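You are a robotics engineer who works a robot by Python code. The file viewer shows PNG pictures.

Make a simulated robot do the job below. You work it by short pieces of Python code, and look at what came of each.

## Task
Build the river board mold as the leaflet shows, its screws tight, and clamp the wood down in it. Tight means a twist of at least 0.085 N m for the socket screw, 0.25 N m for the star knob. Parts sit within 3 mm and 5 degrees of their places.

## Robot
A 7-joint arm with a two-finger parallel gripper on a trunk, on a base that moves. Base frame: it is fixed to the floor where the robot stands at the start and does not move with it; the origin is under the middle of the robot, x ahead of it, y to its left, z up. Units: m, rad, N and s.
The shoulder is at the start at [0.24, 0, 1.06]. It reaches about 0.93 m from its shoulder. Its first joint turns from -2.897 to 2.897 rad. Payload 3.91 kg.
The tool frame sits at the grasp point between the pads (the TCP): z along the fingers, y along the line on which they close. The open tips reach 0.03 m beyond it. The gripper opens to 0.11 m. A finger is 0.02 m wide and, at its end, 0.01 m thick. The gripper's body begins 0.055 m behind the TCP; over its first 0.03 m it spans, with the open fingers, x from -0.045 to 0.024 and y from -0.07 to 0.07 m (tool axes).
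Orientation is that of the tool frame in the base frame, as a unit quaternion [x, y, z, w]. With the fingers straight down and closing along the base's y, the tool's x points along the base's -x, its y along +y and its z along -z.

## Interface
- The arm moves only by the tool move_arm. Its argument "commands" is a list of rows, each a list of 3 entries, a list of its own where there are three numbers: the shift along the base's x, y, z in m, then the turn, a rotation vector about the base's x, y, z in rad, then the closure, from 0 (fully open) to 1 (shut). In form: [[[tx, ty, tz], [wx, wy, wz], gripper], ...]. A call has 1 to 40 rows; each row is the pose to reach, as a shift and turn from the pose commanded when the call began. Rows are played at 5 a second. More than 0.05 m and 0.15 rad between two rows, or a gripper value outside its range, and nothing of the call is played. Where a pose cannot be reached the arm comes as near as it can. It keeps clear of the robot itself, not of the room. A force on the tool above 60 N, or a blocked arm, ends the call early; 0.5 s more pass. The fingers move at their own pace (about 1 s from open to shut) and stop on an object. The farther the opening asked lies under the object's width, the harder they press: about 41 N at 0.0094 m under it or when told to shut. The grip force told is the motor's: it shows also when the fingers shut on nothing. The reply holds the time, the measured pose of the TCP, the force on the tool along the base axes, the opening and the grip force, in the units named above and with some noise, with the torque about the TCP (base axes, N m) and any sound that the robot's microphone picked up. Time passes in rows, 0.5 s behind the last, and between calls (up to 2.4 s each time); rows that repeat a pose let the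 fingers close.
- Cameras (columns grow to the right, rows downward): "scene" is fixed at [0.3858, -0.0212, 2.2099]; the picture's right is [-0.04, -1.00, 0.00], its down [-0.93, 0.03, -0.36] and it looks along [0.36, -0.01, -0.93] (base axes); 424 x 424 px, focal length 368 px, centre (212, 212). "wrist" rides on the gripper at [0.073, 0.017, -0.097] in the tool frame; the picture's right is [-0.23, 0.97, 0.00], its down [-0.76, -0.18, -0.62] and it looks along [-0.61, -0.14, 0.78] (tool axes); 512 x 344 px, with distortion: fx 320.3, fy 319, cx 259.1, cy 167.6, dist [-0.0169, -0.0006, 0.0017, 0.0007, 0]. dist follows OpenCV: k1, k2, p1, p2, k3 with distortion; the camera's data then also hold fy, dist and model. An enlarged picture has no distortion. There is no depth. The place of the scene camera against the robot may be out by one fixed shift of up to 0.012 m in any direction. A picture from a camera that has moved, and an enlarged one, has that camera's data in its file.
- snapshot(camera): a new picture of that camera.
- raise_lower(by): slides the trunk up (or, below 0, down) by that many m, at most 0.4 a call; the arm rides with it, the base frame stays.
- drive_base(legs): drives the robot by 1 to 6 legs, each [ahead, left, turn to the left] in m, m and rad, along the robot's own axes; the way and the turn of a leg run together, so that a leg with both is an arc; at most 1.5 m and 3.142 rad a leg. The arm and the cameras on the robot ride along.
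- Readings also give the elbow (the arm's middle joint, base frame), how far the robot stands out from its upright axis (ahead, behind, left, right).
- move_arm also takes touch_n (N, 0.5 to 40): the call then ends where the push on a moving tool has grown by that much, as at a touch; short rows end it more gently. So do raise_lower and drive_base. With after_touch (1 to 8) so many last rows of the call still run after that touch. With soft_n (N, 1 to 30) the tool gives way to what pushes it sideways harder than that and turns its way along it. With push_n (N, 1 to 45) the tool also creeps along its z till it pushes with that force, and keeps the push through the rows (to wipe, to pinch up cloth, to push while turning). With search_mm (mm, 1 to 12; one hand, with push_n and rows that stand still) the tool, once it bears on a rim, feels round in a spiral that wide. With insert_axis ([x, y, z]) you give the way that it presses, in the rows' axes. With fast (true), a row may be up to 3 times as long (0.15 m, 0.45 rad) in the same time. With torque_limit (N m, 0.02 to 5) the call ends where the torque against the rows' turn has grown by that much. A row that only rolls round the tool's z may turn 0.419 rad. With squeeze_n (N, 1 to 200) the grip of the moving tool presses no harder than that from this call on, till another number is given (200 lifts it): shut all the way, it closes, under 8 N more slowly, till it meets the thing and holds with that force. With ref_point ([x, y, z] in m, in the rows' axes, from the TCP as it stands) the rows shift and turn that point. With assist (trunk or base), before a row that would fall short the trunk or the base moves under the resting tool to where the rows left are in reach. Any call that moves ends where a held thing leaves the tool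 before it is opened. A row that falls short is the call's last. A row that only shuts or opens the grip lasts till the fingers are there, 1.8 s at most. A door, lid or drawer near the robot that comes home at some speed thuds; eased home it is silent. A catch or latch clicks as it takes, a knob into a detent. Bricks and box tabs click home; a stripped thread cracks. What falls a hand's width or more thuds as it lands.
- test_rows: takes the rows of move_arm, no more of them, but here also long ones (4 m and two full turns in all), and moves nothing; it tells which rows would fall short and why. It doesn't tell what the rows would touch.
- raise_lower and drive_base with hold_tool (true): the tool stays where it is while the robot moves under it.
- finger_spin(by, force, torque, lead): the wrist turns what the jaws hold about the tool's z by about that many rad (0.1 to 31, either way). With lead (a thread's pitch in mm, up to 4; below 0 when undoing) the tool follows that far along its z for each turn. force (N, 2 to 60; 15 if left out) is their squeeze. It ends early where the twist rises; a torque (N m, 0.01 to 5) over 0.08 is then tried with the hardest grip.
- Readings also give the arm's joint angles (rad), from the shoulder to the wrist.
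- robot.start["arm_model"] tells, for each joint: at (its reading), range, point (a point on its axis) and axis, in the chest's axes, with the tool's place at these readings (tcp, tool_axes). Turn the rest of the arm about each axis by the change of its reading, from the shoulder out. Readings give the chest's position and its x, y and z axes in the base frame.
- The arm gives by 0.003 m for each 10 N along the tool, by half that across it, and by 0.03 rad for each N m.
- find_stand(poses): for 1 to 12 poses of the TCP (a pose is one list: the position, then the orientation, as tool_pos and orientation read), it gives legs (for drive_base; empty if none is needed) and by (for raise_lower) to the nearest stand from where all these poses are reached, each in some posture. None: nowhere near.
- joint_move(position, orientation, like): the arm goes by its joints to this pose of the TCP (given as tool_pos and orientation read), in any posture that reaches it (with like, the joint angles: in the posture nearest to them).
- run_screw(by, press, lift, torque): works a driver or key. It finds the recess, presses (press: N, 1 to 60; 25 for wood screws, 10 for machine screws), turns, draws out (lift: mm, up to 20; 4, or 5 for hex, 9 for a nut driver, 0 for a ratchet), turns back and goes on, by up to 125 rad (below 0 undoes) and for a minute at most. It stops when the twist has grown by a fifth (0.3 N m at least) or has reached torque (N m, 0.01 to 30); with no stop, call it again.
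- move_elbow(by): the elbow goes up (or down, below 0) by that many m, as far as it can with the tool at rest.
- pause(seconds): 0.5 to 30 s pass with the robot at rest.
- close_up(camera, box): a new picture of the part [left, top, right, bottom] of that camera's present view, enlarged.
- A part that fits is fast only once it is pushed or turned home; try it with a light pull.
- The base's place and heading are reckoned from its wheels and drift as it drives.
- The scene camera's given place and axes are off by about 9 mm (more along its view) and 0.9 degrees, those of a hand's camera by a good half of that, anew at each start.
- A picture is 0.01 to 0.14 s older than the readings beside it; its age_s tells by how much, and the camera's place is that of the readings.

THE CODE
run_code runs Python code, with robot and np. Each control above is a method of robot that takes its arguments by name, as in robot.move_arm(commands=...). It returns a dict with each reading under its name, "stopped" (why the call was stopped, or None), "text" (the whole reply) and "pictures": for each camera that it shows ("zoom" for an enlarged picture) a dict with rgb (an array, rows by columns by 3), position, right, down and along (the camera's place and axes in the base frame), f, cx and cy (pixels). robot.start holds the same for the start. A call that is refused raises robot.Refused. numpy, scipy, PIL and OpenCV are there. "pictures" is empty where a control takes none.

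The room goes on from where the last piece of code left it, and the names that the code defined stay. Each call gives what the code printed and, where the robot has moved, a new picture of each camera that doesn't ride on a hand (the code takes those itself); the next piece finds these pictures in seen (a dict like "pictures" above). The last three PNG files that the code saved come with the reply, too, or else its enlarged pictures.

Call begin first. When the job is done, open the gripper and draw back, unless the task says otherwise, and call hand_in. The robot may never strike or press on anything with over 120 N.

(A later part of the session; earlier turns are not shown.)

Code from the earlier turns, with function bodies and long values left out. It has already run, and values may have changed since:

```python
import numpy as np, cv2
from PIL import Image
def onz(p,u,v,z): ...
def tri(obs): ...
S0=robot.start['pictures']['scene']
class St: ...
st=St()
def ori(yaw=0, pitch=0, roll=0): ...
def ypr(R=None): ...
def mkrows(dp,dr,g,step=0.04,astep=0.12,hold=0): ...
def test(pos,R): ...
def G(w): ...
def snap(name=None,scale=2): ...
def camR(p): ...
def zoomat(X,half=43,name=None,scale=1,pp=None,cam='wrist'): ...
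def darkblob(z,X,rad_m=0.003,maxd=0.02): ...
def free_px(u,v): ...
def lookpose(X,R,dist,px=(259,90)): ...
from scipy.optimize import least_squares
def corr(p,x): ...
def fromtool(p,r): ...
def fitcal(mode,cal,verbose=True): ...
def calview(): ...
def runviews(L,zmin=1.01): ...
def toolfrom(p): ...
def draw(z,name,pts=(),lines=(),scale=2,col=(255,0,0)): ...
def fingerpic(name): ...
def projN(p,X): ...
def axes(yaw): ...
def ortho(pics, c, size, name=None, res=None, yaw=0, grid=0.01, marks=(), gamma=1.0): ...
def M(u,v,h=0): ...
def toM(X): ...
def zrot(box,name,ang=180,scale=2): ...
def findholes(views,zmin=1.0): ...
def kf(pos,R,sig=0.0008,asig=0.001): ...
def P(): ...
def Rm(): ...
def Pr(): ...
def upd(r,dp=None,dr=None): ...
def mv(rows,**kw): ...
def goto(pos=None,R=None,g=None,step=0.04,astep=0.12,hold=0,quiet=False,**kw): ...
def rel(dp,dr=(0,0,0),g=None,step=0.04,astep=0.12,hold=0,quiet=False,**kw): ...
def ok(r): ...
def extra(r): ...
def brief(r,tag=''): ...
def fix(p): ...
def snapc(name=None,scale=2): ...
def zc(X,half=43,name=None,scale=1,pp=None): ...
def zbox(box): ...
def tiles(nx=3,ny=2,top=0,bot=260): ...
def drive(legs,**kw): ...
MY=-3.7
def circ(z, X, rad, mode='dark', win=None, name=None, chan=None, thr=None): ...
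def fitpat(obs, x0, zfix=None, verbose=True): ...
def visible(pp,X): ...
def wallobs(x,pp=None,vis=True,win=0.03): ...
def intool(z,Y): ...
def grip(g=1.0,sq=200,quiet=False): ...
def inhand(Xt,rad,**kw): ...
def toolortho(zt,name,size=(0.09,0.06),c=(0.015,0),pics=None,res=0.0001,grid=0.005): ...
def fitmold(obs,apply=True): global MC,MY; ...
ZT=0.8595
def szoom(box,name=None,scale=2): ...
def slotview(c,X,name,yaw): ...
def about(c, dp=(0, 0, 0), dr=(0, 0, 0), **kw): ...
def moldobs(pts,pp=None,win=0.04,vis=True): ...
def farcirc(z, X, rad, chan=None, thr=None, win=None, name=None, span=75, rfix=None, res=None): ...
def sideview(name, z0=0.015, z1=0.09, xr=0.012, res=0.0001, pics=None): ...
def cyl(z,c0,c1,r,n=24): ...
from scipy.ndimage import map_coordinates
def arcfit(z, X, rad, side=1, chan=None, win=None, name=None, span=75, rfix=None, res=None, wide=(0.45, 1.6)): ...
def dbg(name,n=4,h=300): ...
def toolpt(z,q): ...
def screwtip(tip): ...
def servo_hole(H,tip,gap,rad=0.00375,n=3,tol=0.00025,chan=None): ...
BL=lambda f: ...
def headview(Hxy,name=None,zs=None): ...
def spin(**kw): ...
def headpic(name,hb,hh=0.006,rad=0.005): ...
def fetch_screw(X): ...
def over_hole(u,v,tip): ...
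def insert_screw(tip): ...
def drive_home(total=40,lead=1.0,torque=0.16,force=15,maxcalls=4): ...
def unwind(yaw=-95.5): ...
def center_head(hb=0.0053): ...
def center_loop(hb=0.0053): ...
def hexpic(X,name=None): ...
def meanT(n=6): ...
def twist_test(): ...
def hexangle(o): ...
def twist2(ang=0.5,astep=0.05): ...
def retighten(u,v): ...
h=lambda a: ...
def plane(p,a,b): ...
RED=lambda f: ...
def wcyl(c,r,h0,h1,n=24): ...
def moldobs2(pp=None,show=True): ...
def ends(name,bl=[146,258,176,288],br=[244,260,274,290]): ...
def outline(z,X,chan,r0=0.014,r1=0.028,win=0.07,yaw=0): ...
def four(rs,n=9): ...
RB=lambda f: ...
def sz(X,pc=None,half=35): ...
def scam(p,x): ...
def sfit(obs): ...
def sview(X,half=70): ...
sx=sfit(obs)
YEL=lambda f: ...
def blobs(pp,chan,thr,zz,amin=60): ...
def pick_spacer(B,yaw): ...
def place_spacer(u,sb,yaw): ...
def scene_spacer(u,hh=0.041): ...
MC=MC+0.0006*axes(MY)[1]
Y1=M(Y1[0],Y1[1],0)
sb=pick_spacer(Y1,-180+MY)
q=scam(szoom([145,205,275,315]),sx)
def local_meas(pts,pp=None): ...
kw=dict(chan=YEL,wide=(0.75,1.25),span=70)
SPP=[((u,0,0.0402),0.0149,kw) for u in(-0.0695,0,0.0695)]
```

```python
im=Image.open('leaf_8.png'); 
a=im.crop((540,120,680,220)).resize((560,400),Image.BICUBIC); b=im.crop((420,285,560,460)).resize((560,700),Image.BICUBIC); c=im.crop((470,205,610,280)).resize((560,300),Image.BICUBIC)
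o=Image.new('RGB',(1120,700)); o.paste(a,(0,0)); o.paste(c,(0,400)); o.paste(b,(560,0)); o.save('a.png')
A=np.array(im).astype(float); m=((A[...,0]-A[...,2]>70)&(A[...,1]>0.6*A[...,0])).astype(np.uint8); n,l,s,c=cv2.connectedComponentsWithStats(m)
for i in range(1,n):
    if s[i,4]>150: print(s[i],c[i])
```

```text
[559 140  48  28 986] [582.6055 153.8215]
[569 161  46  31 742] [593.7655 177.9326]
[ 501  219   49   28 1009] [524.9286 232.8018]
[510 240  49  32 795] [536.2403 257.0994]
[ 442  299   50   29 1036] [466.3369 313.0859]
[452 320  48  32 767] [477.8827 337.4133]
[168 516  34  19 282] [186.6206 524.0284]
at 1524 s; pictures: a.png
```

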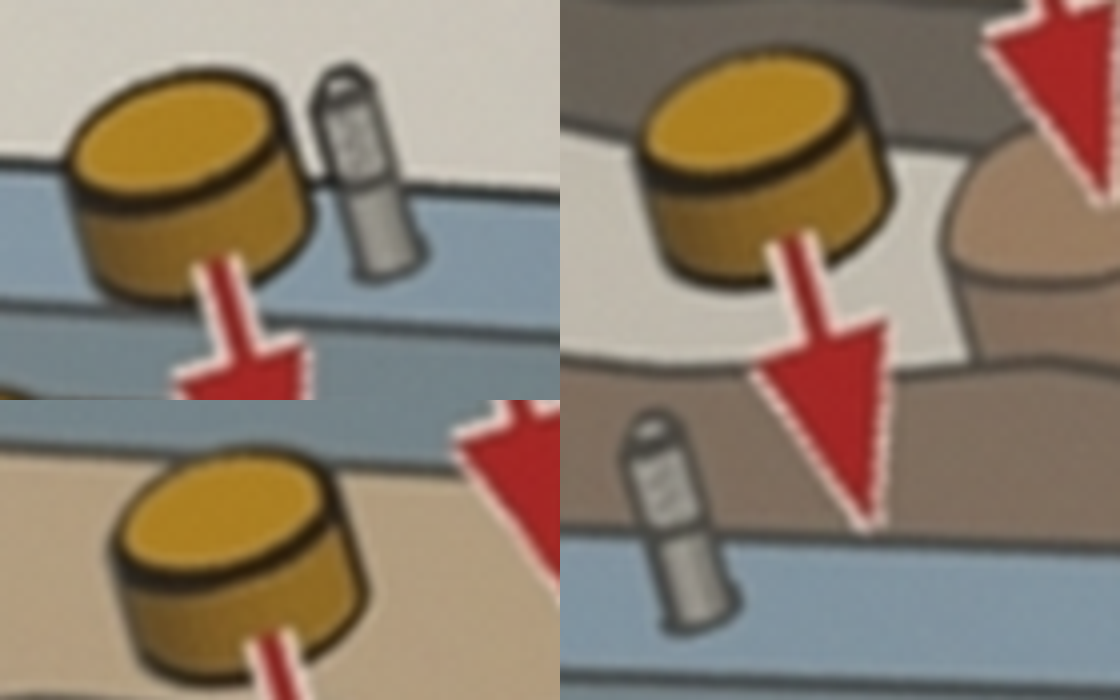

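```python
eu,ev=axes(MY)
goto(M(0,0,0.10),g=G(0.044),step=0.025,quiet=True)
r=goto(M(0,0,0.0595),step=0.006,hold=2,touch_n=3)
for i in range(3):
    X=M(0.0017,0,0.0402); z=zc(X,110); Y,d,e=arcfit(z,X,0.0149,**kw); off=(Y-z['T'])@eu; print(off*1000,d*1000,e*1000)
    if abs(off-0.0016)<0.0004: break
    rel(0.8*(off-0.0016)*eu,hold=2,quiet=True)
grip(1.0,5); grip(G(0.044),200,True); rel([0,0,0.05],step=0.01,quiet=True)
goto(M(0.01,0.0,0.20),g=0,hold=3); 
local_meas(SPP+[((0,0,0.0242),0.0209,dict(chan=RB,wide=(0.9,1.1),span=60,side=-1))]); snapc('a.png')
```

```text
t 1527.1 pos [ 0.7117 -0.0462  0.9404] ypr [82.62 -0.14 -0.2 ] F [-0.8, -0.4, -0.7] T [-0.02, 0.03, -0.01] open 0.0443 gf 0.0  mean force: [0.04, 0.03, -0.27]
0.9617001703974487 29.25091070931927 0.03917278461695903
1.046935052372965 29.34009885388388 0.043803601796779716
1.0243983154290603 29.389387020718395 0.045918481731802706
 t 1531.8 pos [ 0.7104 -0.0457  0.9405] ypr [82.63 -0.13 -0.3 ] F [-0.5, -0.1, -0.4] T [0.01, 0.01, 0.01] open 0.0292 gf 4.8  mean force: [-0.11, 0.14, 0.02]
 t 1535.6 pos [ 0.7215 -0.0476  1.0801] ypr [82.62 -0.06 -0.24] F [-0.2, -0.3, -0.7] T [0.02, 0.03, -0.01] open 0.1096 gf 0.0  mean force: [-0.14, 0.06, 0.02]

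refs [(0.11, 0.075)] [0. 0. 0.] frame shift [-0.1  -0.15] 0.0
(-0.0695, 0) -> -68.74 -1.36 d 29.83 0.038
(0, 0) -> -0.39 -0.81 d 29.88 0.048
(0.0695, 0) -> 71.29 0.54 d 29.6 0.057
(0, 0) -> 0.69 -3.72 d 38.63 0.088
at 1536 s; pictures: scene, a.png
```

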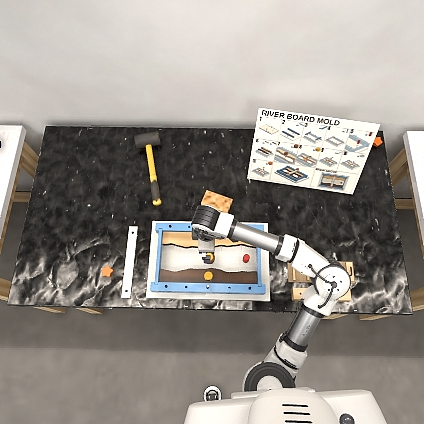

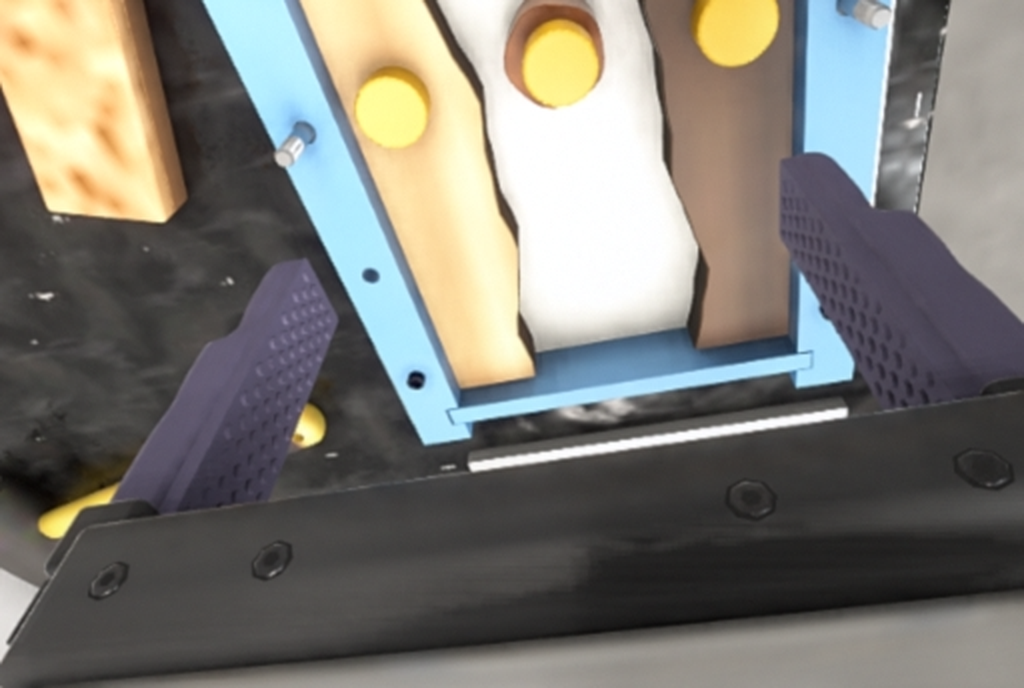

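```python
goto(M(0.0,0.15,0.20),ori(-200),quiet=True)
B0=onz(scam(S0,sx),129.5,262,-0.011); B0=M(B0[0],B0[1],-0.011); print(B0,toM(B0))
goto(B0+[0.07,0,0.2],ori(-180+MY),hold=3)
pA=snapc('a.png'); tA=tiles()
ortho([pA]+tA,B0,(0.10,0.32),'b.png',yaw=MY-90,grid=0.01,res=0.0003)
```

```text
[0.7347 0.2472 0.8695] [-0.0148  0.2941 -0.011 ]
 t 1540.2 pos [0.8046 0.2469 1.0698] ypr [172.71  -0.05  -0.25] F [-0.1, 0.2, 0.5] T [0.01, 0.0, -0.05] open 0.1096 gf 0.0  mean force: [0.62, 0.7, 0.27]
at 1540 s; pictures: scene, a.png, b.png
```

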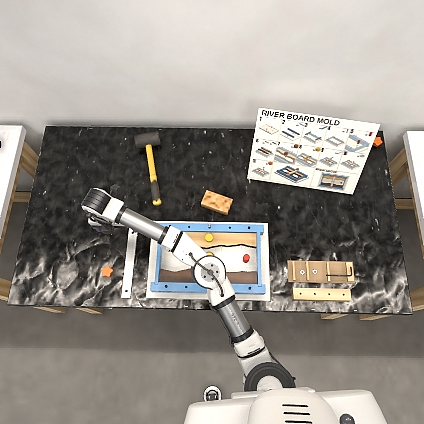

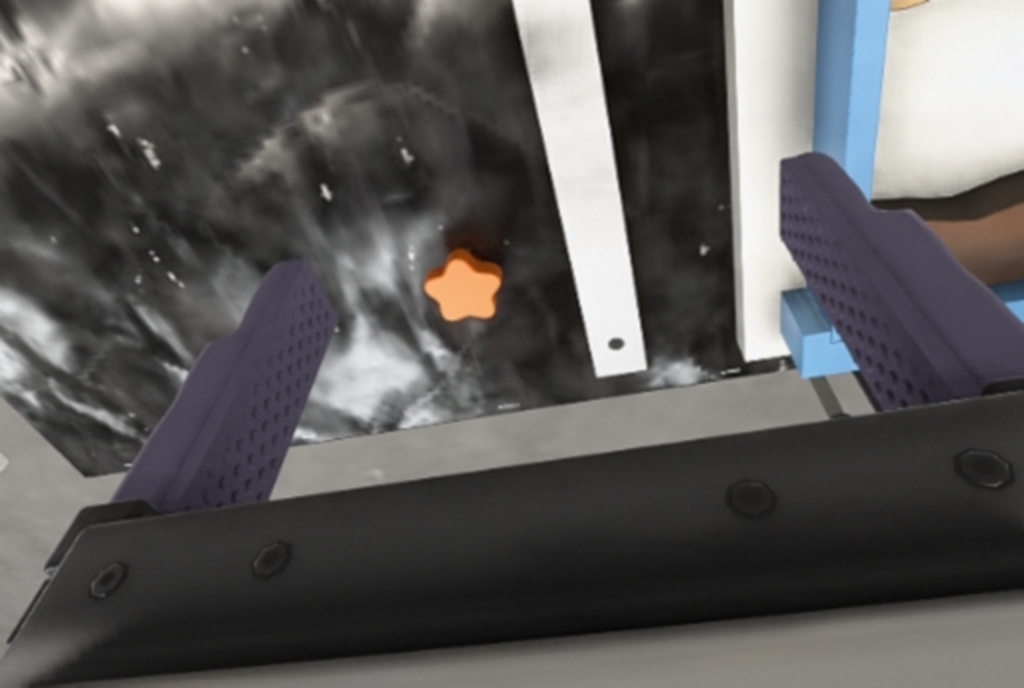

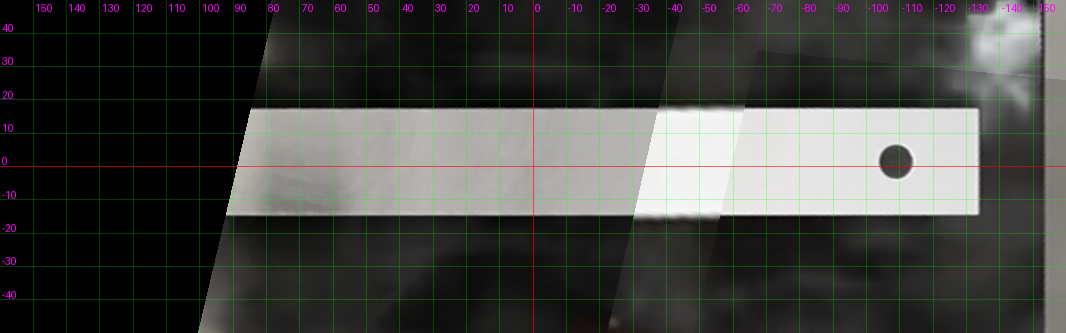

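```python
goto(B0+[0.105,-0.01,0.2],ori(-180+MY),hold=3)
pp=snapc(); eu,ev=axes(MY); obs=[]
for u in(0.11,-0.11):
    X=B0+(u+0.001)*eu-0.0013*ev; z=zc(X,43,pp=pp); Y,d,e=arcfit(z,X,0.005,span=180); print(Y,d,e); obs.append((z,(u,0),Y))
bx=fitpat(obs,np.r_[B0,MY])
E=np.array(bx[:3])+0.135*eu; z=zc(E,60,pp=pp); ortho(z,E,(0.03,0.05),'a.png',yaw=MY,grid=0.002,res=0.00007); print((z['position']-E)@eu,(z['position']-E)[2])
goto(np.array(bx[:3])+[0.0,0,0.15],ori(-180+bx[3]),g=G(0.055),hold=3)
X=np.array(bx[:3])-0.11*axes(bx[3])[0]; z=zc(X,43); Y,d,e=arcfit(z,X,0.005,span=180); print(Y,d,e,intool(z,Y)); dbg('b.png',3,250)
```

```text
t 1541.1 pos [0.8396 0.2368 1.0691] ypr [172.68   0.03   0.04] F [-0.6, 0.1, 0.0] T [0.0, -0.02, 0.01] open 0.1096 gf 0.0  mean force: [0.58, -0.54, 0.41]
[0.8456 0.2319 0.8695] 0.010289468455895599 3.631528982910055e-05
[0.6261 0.2602 0.8695] 0.010228511407374637 3.2553143489895575e-05
fit [ 0.7369  0.2458  0.8712 -7.3409] res [ 0. -0. -0.  0.]
0.045387438880026776 0.300829247546751
 t 1542.5 pos [0.7362 0.2458 1.0206] ypr [172.63   0.06   0.03] F [-1.1, -0.1, 0.2] T [-0.01, 0.01, 0.04] open 0.0549 gf 0.0  mean force: [-0.47, 0.39, -0.72]
[0.6285 0.2599 0.8712] 0.010228409489788943 3.750279538134791e-05 [-0.1084 -0.0003  0.1495]
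at 1543 s; pictures: scene, a.png, b.png
```

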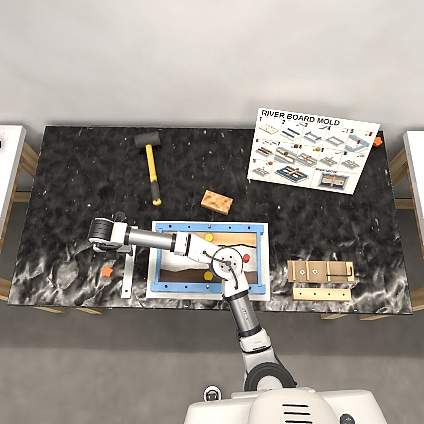

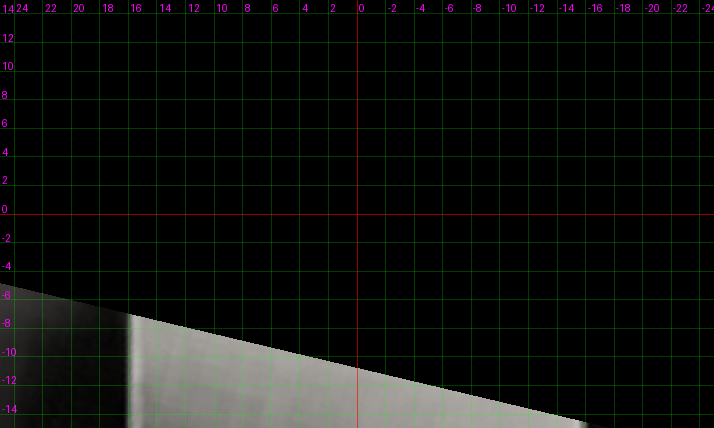

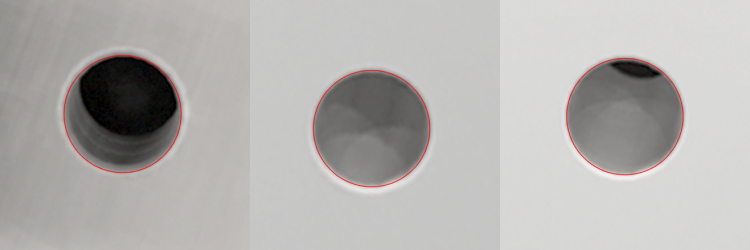

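```python
BC=np.array([0.7372,0.2458,0.8712])
goto([BC[0],BC[1],0.91],step=0.02,quiet=True)
r=goto([BC[0],BC[1],0.8912],step=0.003,hold=2,touch_n=3)
o=toolortho(0.020,'a.png',size=(0.09,0.06),c=(0.005,0),res=0.00015)
grip(1.0,12); grip(1.0,200); Tg=P()
rel([0,0,0.02],step=0.005,hold=4)
rel([0,0,0.11],step=0.02,hold=3)
o=toolortho(0.020,'b.png',size=(0.09,0.06),c=(0.005,0),res=0.00015)
print(Rm().inv().apply(BC-Tg))
```

```text
t 1546.3 pos [0.7371 0.2455 0.8914] ypr [172.64   0.15   0.11] F [-0.1, -1.0, -0.1] T [-0.01, -0.02, 0.01] open 0.0549 gf 0.1  mean force: [-0.2, -0.34, 0.06]
 t 1548.9 pos [0.7373 0.2453 0.8917] ypr [172.62   0.16   0.11] F [0.2, -0.7, -0.6] T [0.01, 0.01, -0.03] open 0.032 gf 12.0  mean force: [-0.01, 0.12, -0.15]
 t 1549.6 pos [0.7373 0.2453 0.8917] ypr [172.62   0.16   0.11] F [-0.2, 0.1, 0.3] T [-0.03, 0.02, 0.01] open 0.0314 gf 39.3  mean force: [0.15, -0.46, 0.11]
 t 1551.3 pos [0.7372 0.2457 0.9118] ypr [172.64   0.14   0.12] F [0.2, 0.0, -2.4] T [0.0, -0.03, -0.01] open 0.0314 gf 39.2  mean force: [-0.01, -0.04, -2.91]
 t 1553.2 pos [0.7374 0.2461 1.022 ] ypr [172.65   0.13   0.12] F [0.2, 0.2, -2.8] T [0.0, 0.01, -0.02] open 0.0314 gf 39.2  mean force: [-0.56, 0.07, -2.96]
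[-0.0001 -0.0006  0.0205]
at 1553 s; pictures: scene, a.png, b.png
```

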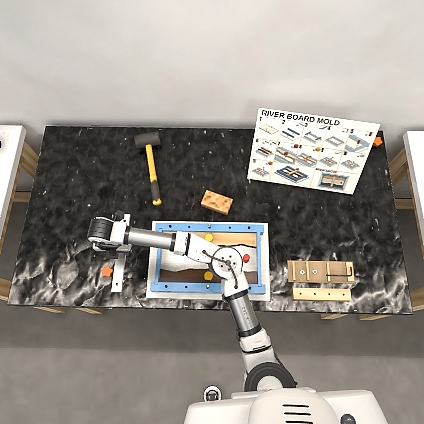

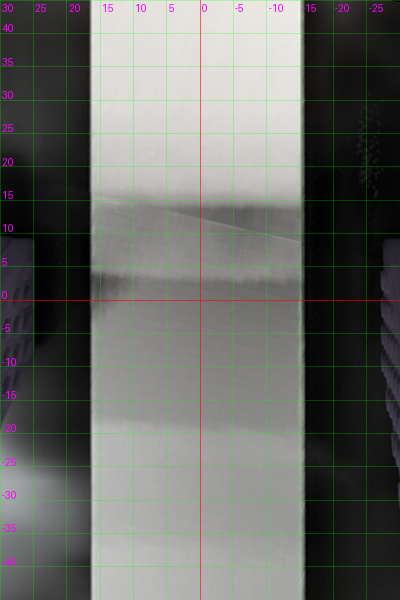

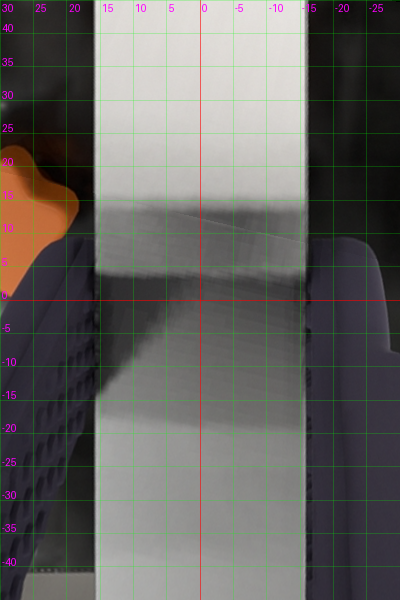

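```python
R=ori(-180+MY)
goto(M(0,0.0,0.14),R,step=0.025,quiet=True)
goto(M(0,0,0.9485+0.005+0.032-MC[2]),R,step=0.008,hold=3,touch_n=3)
def holes_view(name):
    hh=P()[2]-0.020-MC[2]+0.0008; ims=[]
    for u in(-0.11,0.11):
        X=np.array([u,0,hh]); q=scam(sview(X),sx); ortho(q,X,(0.04,0.04),'t.png',grid=0.002,res=0.00007); ims.append(np.array(Image.open('t.png')))
    Image.fromarray(np.hstack(ims)).save(name); print('plane',hh)
holes_view('a.png'); snapc('b.png')
```

```text
t 1558.2 pos [ 0.7119 -0.0465  0.9856] ypr [172.61  -0.04  -0.  ] F [0.1, -0.8, -2.4] T [0.01, -0.02, 0.02] open 0.0314 gf 39.4  mean force: [0.1, 0.34, -2.84]
plane 0.08587287515365824
at 1558 s; pictures: scene, t.png, a.png, b.png
```

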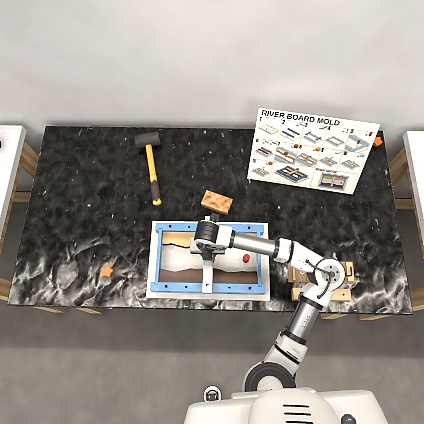

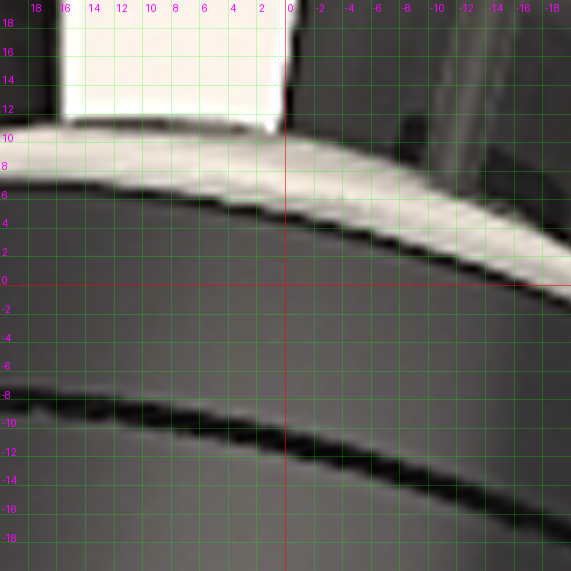

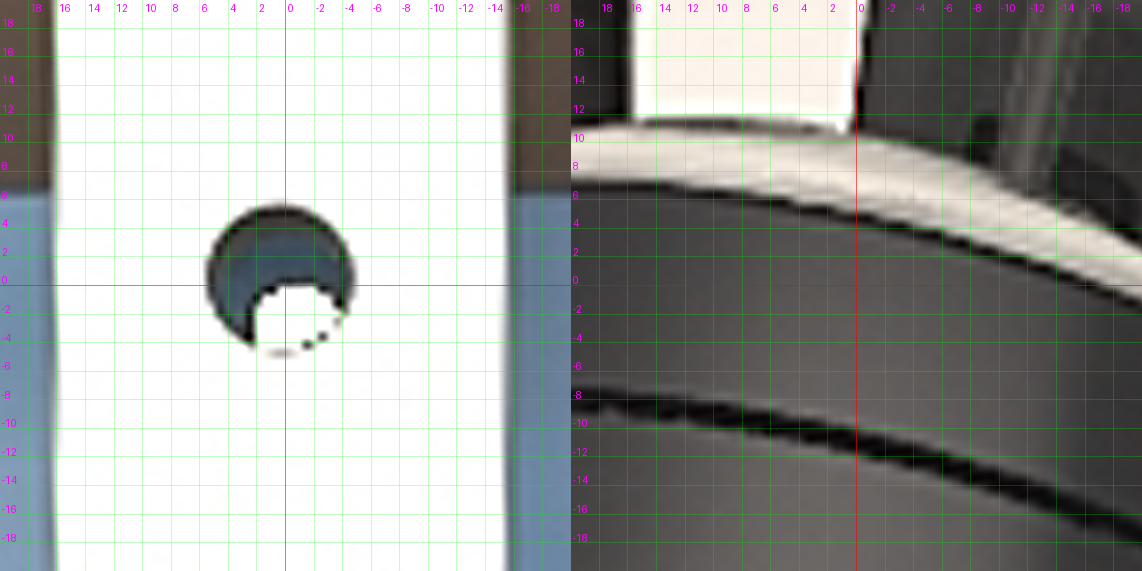

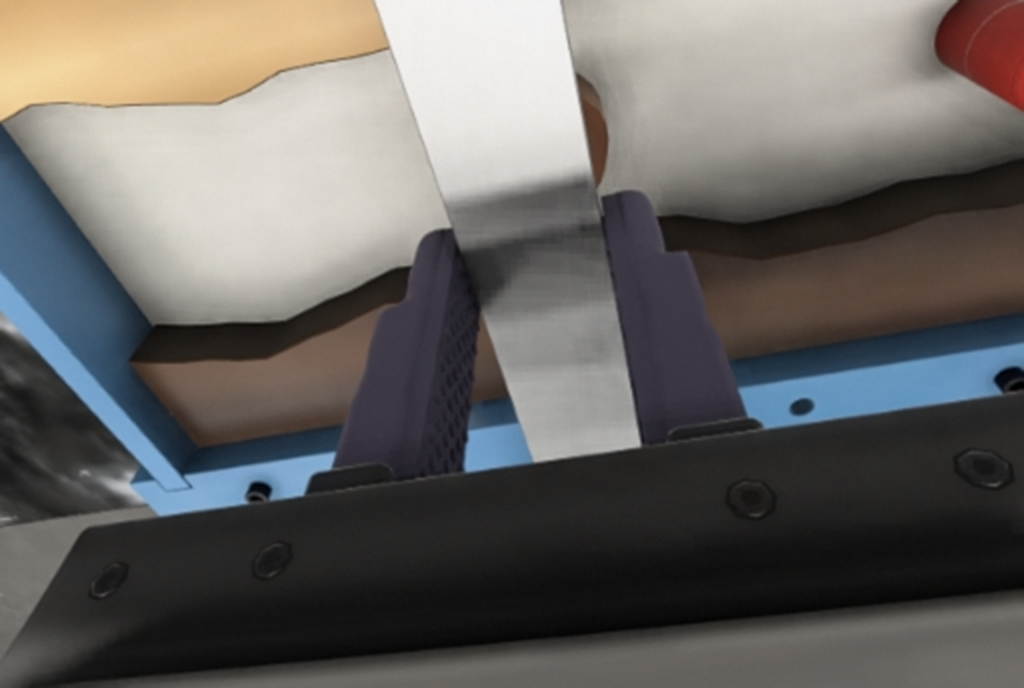

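```python
eu,ev=axes(MY)
rel(-0.0006*ev,hold=2,quiet=True)
r=rel([0,0,-0.012],step=0.001,hold=3,touch_n=3)
holes_view('a.png')
```

```text
t 1562.1 pos [ 0.7117 -0.0472  0.9733] ypr [172.62  -0.06   0.  ] F [-0.1, 1.1, -3.5] T [-0.03, 0.03, 0.02] open 0.0314 gf 39.4  mean force: [-0.57, 0.37, -3.01]
plane 0.07364602403384077
at 1562 s; pictures: scene, t.png, a.png
```

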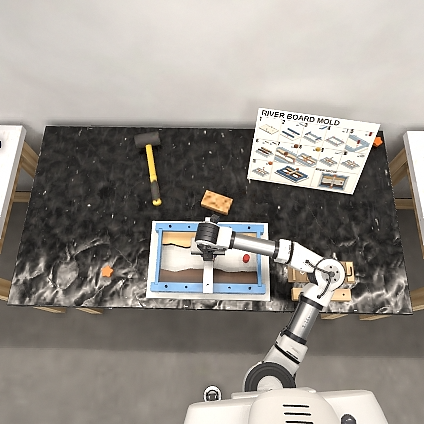

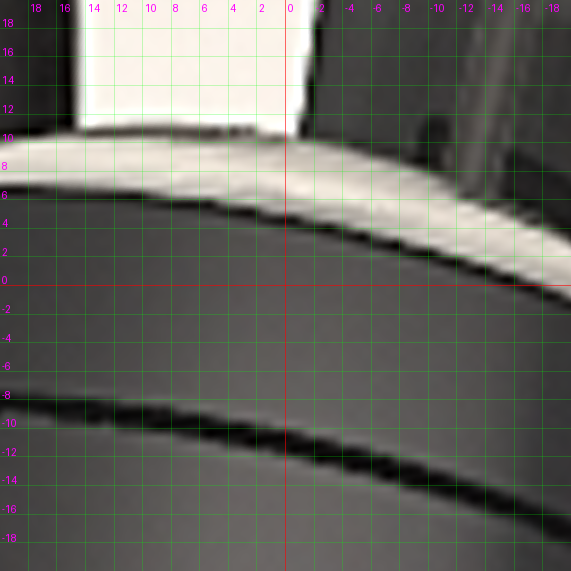

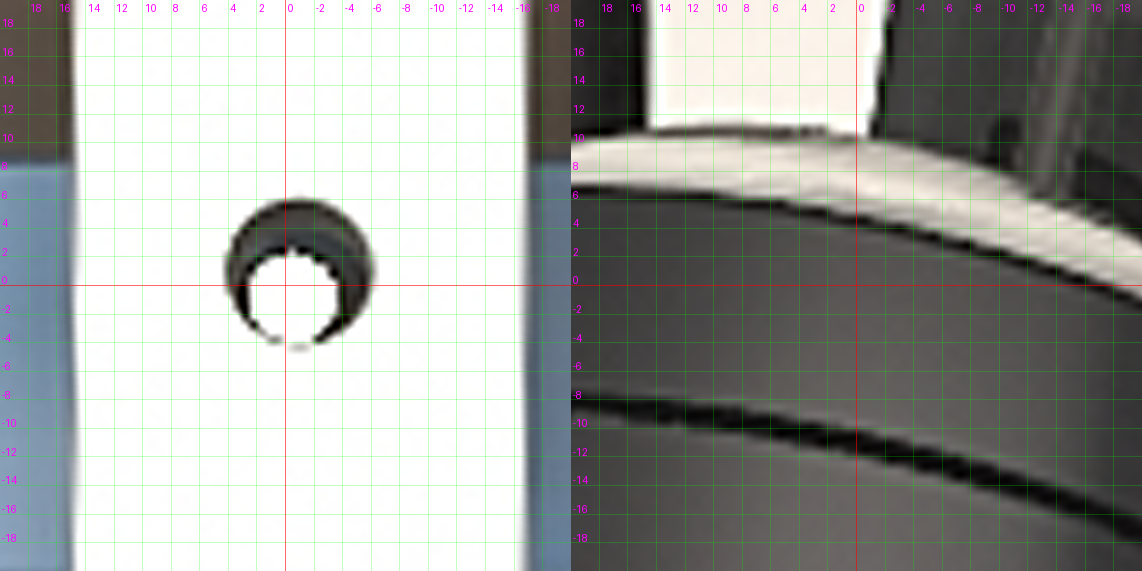

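```python
r=rel(0.0004*ev-0.0004*eu+[0,0,-0.016],step=0.002,hold=2,touch_n=3.5)
if ok(r): r=rel([0,0,-0.008],step=0.0008,hold=2,touch_n=3.5)
r=upd(robot.pause(seconds=0.6)); brief(r); print('bar bottom over base',P()[2]-0.032-MC[2])
if P()[2]<0.956:
    grip(G(0.05)); rel([0,0,0.08],step=0.015,hold=1)
snapc('b.png')
```

```text
t 1564.3 pos [ 0.712  -0.0471  0.9645] ypr [172.78  -0.56  -0.15] F [-1.2, -0.5, -1.1] T [-0.04, -0.07, 0.01] open 0.0314 gf 39.3 STOP stopped in row 8: the force on the tool changed by as much as was asked; the commanded pose now lies on the row's line, as far along as the tool got
 t 1564.9 pos [ 0.712  -0.0471  0.9645] ypr [172.78  -0.56  -0.15] F [-1.1, -0.2, -2.7] T [0.0, -0.09, 0.0] open 0.0314 gf 39.2  mean force: [-1.01, -0.27, -2.3]
bar bottom over base 0.0520000056614518
at 1565 s; pictures: scene, b.png
```

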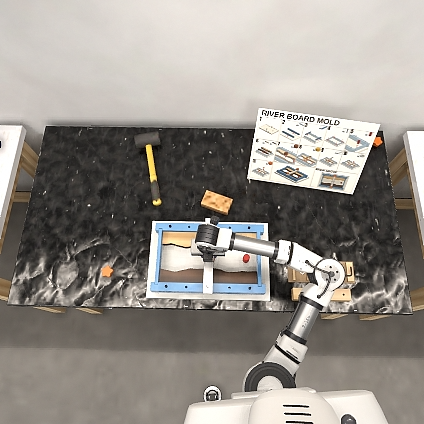

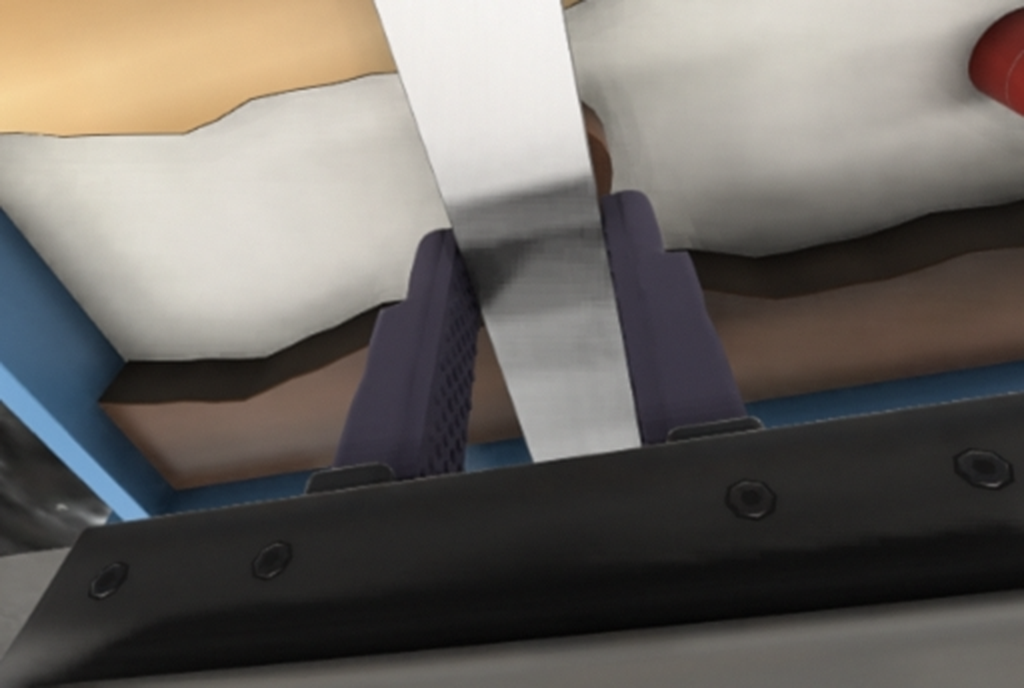

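```python
holes_view('a.png')
r=rel(-0.0008*eu+[0,0,0.001],hold=3)
r=rel([0,0,-0.008],step=0.001,hold=3,touch_n=3.5)
if ok(r): r=rel([0,0,-0.008],step=0.0008,hold=2,touch_n=3.5)
r=upd(robot.pause(seconds=0.6)); brief(r); print('bar bottom over base',P()[2]-0.032-MC[2])
holes_view('b.png')
```

```text
plane 0.06484262181565545
 t 1565.8 pos [ 0.7114 -0.0476  0.9656] ypr [172.62  -0.35  -0.11] F [1.0, 0.1, -2.5] T [-0.02, 0.0, 0.01] open 0.0314 gf 39.9  mean force: [0.03, -0.06, -2.85]
 t 1568.2 pos [ 0.7112 -0.0475  0.9575] ypr [172.63  -0.31  -0.12] F [0.0, -1.0, -2.4] T [0.01, 0.01, 0.01] open 0.0314 gf 39.6  mean force: [0.3, -0.25, -2.98]
 t 1570.2 pos [ 0.711  -0.0479  0.9532] ypr [172.66   0.12  -0.11] F [-0.7, -0.1, -2.2] T [0.0, 0.03, 0.0] open 0.0314 gf 39.8 STOP stopped in row 7: the force on the tool changed by as much as was asked; the commanded pose now lies on the row's line, as far along as the tool got
 t 1570.8 pos [ 0.711  -0.0478  0.9533] ypr [172.66   0.12  -0.11] F [0.2, 0.4, -2.6] T [-0.01, 0.02, -0.01] open 0.0314 gf 39.7  mean force: [0.12, 0.07, -2.67]
bar bottom over base 0.04079999993600181
plane 0.05359999993600182
at 1571 s; pictures: scene, a.png, t.png, b.png
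```

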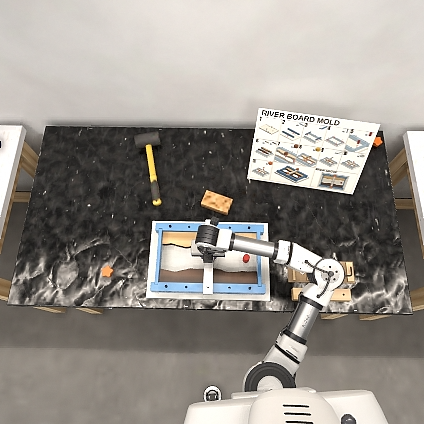

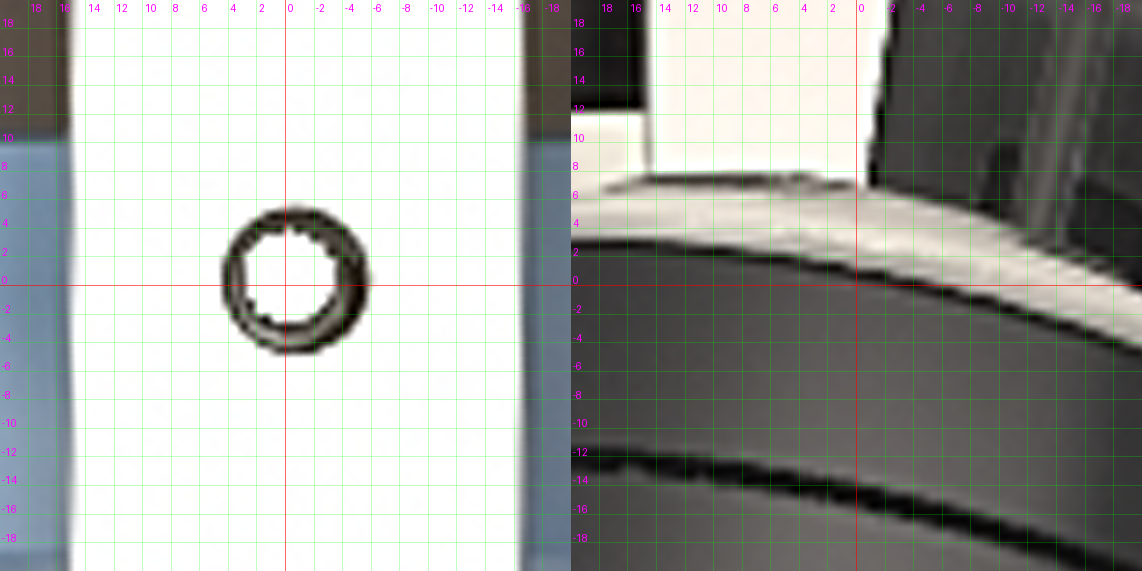

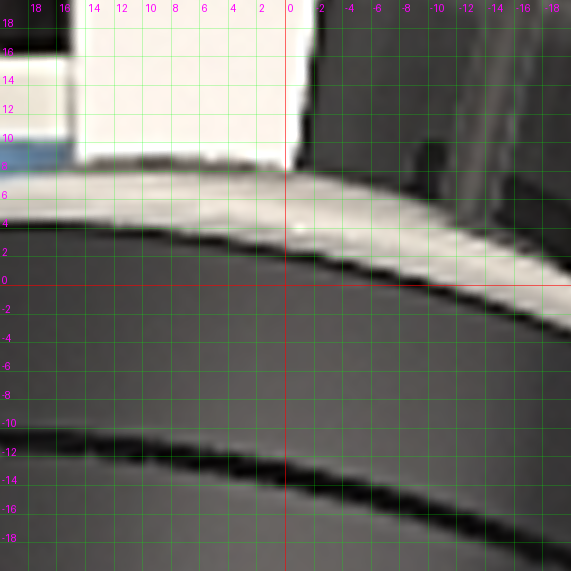

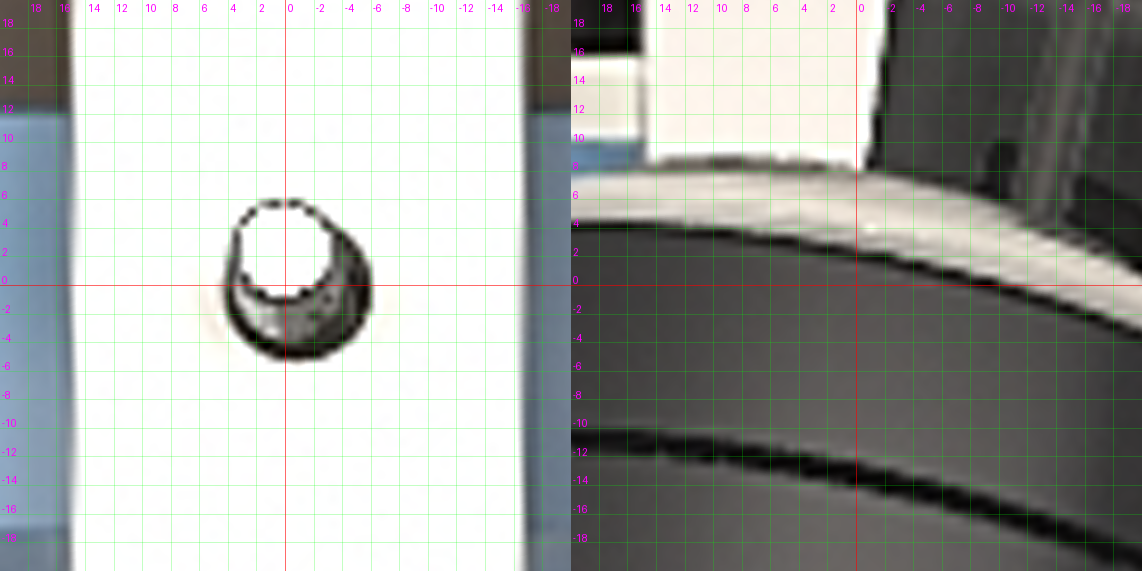

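```python
grip(G(0.05)); rel([0,0,0.09],step=0.015,quiet=True)
W1=onz(scam(S0,sx),302.3,272,-0.015); W1=M(*W1); W2=onz(scam(S0,sx),314.6,271.5,-0.015); W2=M(*W2); print(W1,W2)
goto(W1+[0,0.0,0.18],ori(-140),g=0,quiet=True)
goto(W1+[0,0.0,0.12],ori(-90+MY),hold=3)
pA=snapc('a.png'); zA=[zc(W,60,pp=pA) for W in(W1,W2)]
ortho([pA]+zA,(W1+W2)/2,(0.09,0.13),'b.png',yaw=MY,grid=0.005,res=0.00015)
goto(W1+[0.0,-0.02,0.12],ori(-180+MY),hold=3)
pB=snapc(); zB=[zc(W,60,pp=pB) for W in(W1,W2)]
ortho([pB]+zB,(W1+W2)/2,(0.09,0.13),'c.png',yaw=MY,grid=0.005,res=0.00015)
```

```text
t 1572.0 pos [ 0.711  -0.0478  0.9533] ypr [172.66   0.12  -0.11] F [1.0, 0.0, 0.9] T [-0.04, -0.01, -0.01] open 0.0503 gf 0.0  mean force: [0.08, 0.16, -0.75]
[ 0.6304 -0.3816  0.8655] [ 0.6274 -0.4266  0.8655]
 t 1577.9 pos [ 0.6307 -0.3809  0.9852] ypr [-97.37  -0.     0.  ] F [-0.2, 0.3, 0.0] T [0.0, 0.02, 0.01] open 0.1101 gf 0.1  mean force: [0.25, -0.09, -0.11]
 t 1581.4 pos [ 0.6304 -0.402   0.9857] ypr [172.76   0.01  -0.2 ] F [0.3, 0.4, -0.8] T [0.0, 0.01, -0.01] open 0.1101 gf 0.0  mean force: [-0.32, 0.14, -0.59]
at 1581 s; pictures: scene, a.png, b.png, c.png
```

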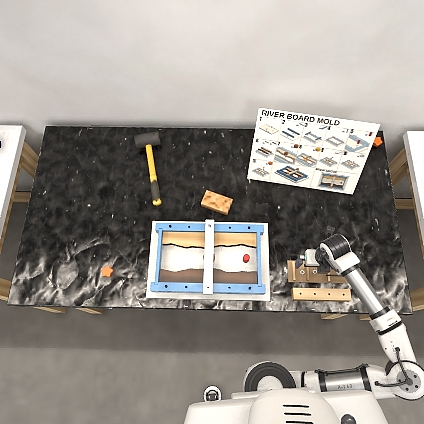

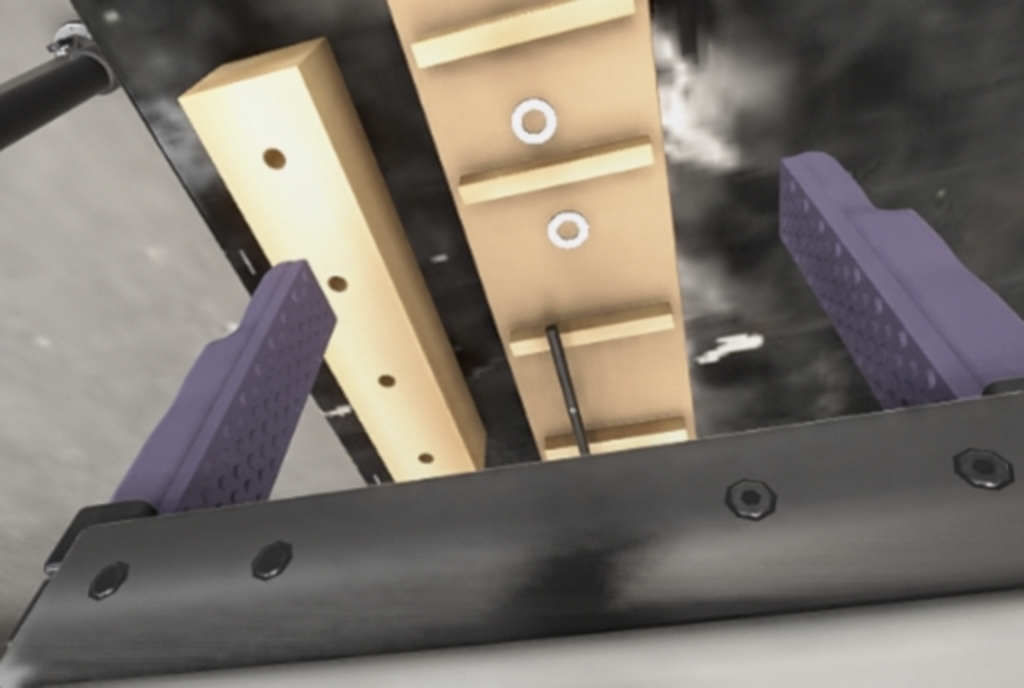

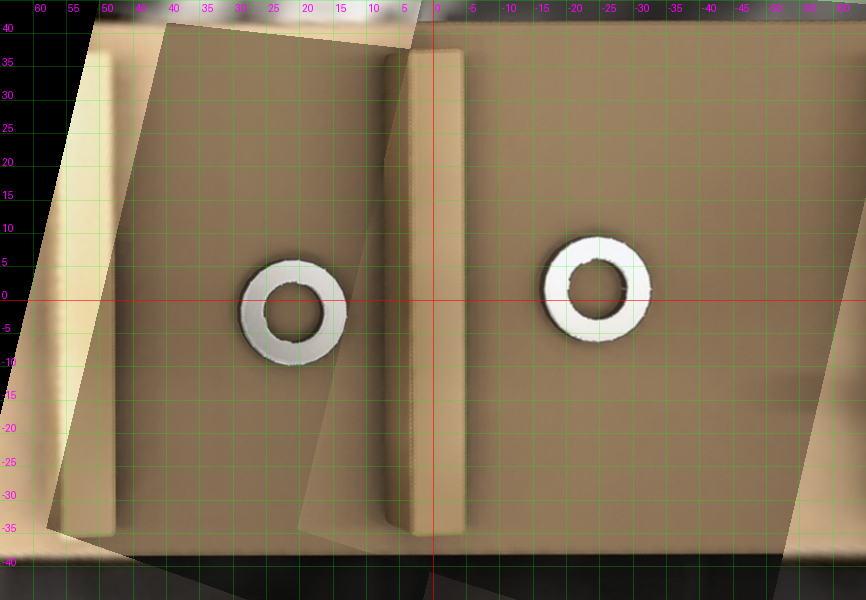

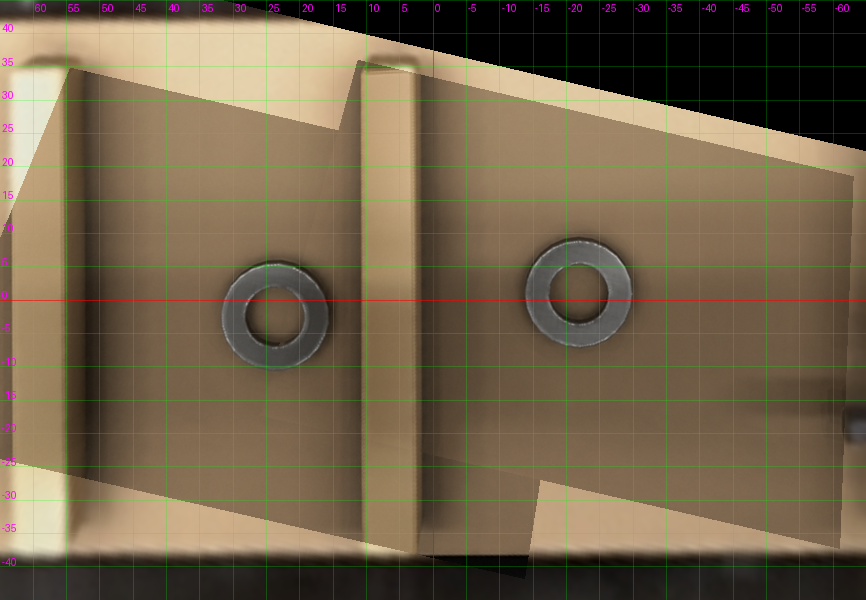

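```python
def ringfit(z,X,ro=0.008,ri=0.0045,name=None,side=None,win=0.03):
    # unsigned edge fit of two concentric circles
    res=0.00005; o=ortho(z,X,(win,win),res=res); f=o.astype(float); g=cv2.GaussianBlur(np.dstack([f.mean(2)*0.5,f[...,0]-f[...,2]]),(0,0),2)
    gx=np.gradient(g,axis=1); gy=np.gradient(g,axis=0); H=o.shape[0]; an=np.radians(np.arange(0,360,4))
    def score(cx,cy,s=1):
        t=0
        for r in(ro,ri):
            xs=cx+s*r/res*np.cos(an); ys=cy+s*r/res*np.sin(an)
            for k in(0,1): t+=np.sqrt(np.abs(map_coordinates(gx[...,k],[ys,xs],order=1)*np.cos(an)+map_coordinates(gy[...,k],[ys,xs],order=1)*np.sin(an))).mean()
        return t
    best=max(((score(H/2+i,H/2+j),H/2+i,H/2+j) for i in range(-100,101,5) for j in range(-100,101,5)))
    best=max(((score(best[1]+i,best[2]+j),best[1]+i,best[2]+j) for i in range(-5,6) for j in range(-5,6)))
    im=o.copy()
    for r in(ro,ri): cv2.circle(im,(int(best[1]),int(best[2])),int(r/res),(255,0,0),1,cv2.LINE_AA)
    st.dbg.append(im); return np.array(X)+[(H/2-best[2])*res,(H/2-best[1])*res,0]
eu,ev=axes(MY); Wm=(W1+W2)/2; Wm[2]=0.8665
W1=Wm-0.002*eu+0.022*ev; W2=Wm+0.0013*eu-0.0235*ev
def over_washer(W):
    R=ori(-90+MY); goto([P()[0],P()[1],max(P()[2],0.985)],quiet=True); unwind(-90+MY)
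    goto([W[0],W[1],max(P()[2],0.985)],R,g=G(0.028),quiet=True)
    goto([W[0],W[1],0.912],R,step=0.02,hold=2,quiet=True)
    for i in range(2):
        z=zc(W,55); W=ringfit(z,W); q=intool(z,W); print('washer in tool',np.round(q*1000,2))
        if np.linalg.norm(q[:2])<0.0006: break
        goto([W[0],W[1],0.912],hold=2,quiet=True)
    r=rel([0,0,-0.022],step=0.001,hold=1,touch_n=2.5); 
    z=zc(W,55); W=ringfit(z,np.r_[W[:2],z['T'][2]-0.03+0.0016]); print('washer in tool',np.round(intool(z,W)*1000,2)); return W
W1=over_washer(W1); dbg('a.png',3,300); z=zbox([190,60,350,168]); draw(z,'b.png')
```

```text
washer in tool [ 0.8   0.96 45.95]
washer in tool [-0.43 -0.61 45.49]
 t 1592.7 pos [ 0.6314 -0.382   0.8965] ypr [-97.38   0.16   0.01] F [-0.2, 0.5, 0.1] T [-0.03, 0.06, -0.02] open 0.0278 gf 0.1 STOP stopped in row 19: the force on the tool changed by as much as was asked; the commanded pose now lies on the row's line, as far along as the tool got
washer in tool [ 0.32  0.24 28.4 ]
at 1593 s; pictures: scene, a.png, b.png
```

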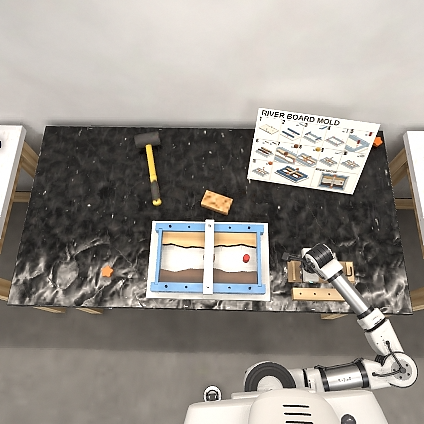

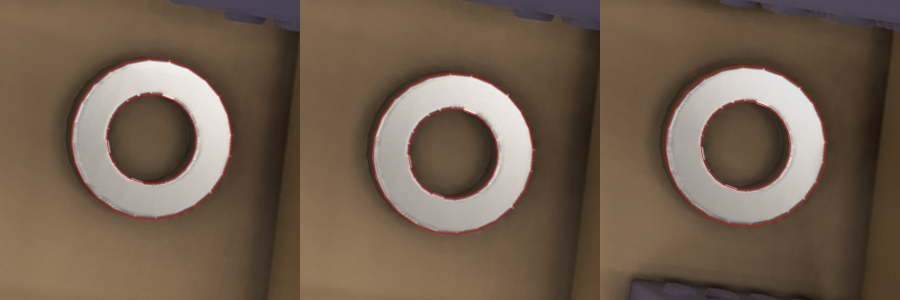

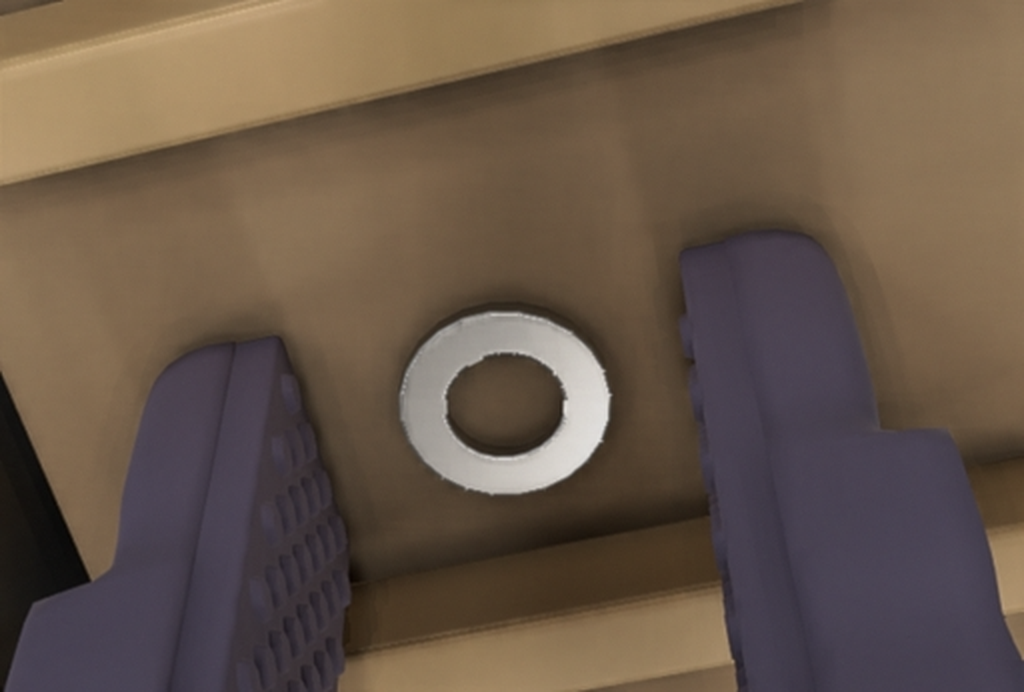

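```python
rel([0,0,-0.0005],hold=3)
grip(1.0,7); 
rel([0,0,0.008],step=0.002,hold=2)
z=zbox([190,60,350,168]); draw(z,'b.png'); Wq=intool(z,ringfit(z,toolpt(z,[0,0,0.0284]))); print(Wq*1000); dbg('a.png',1,400)
```

```text
t 1593.6 pos [ 0.6307 -0.3822  0.8965] ypr [-97.44   0.16  -0.01] F [0.3, 0.3, 2.0] T [0.05, 0.04, 0.0] open 0.0278 gf 0.0  mean force: [0.16, -0.11, 2.65]
 t 1595.6 pos [ 0.6307 -0.3822  0.8965] ypr [-97.44   0.16  -0.01] F [0.1, 0.4, 3.0] T [0.03, 0.01, 0.01] open 0.0142 gf 8.2  mean force: [0.21, -0.03, 2.73]
 t 1596.9 pos [ 0.6311 -0.3818  0.9034] ypr [-97.41   0.13  -0.04] F [0.3, -1.4, 0.8] T [0.01, -0.01, 0.01] open 0.0142 gf 8.3  mean force: [0.21, -0.01, -0.03]
[ 0.1617  0.0797 28.3998]
at 1597 s; pictures: scene, b.png, a.png
```

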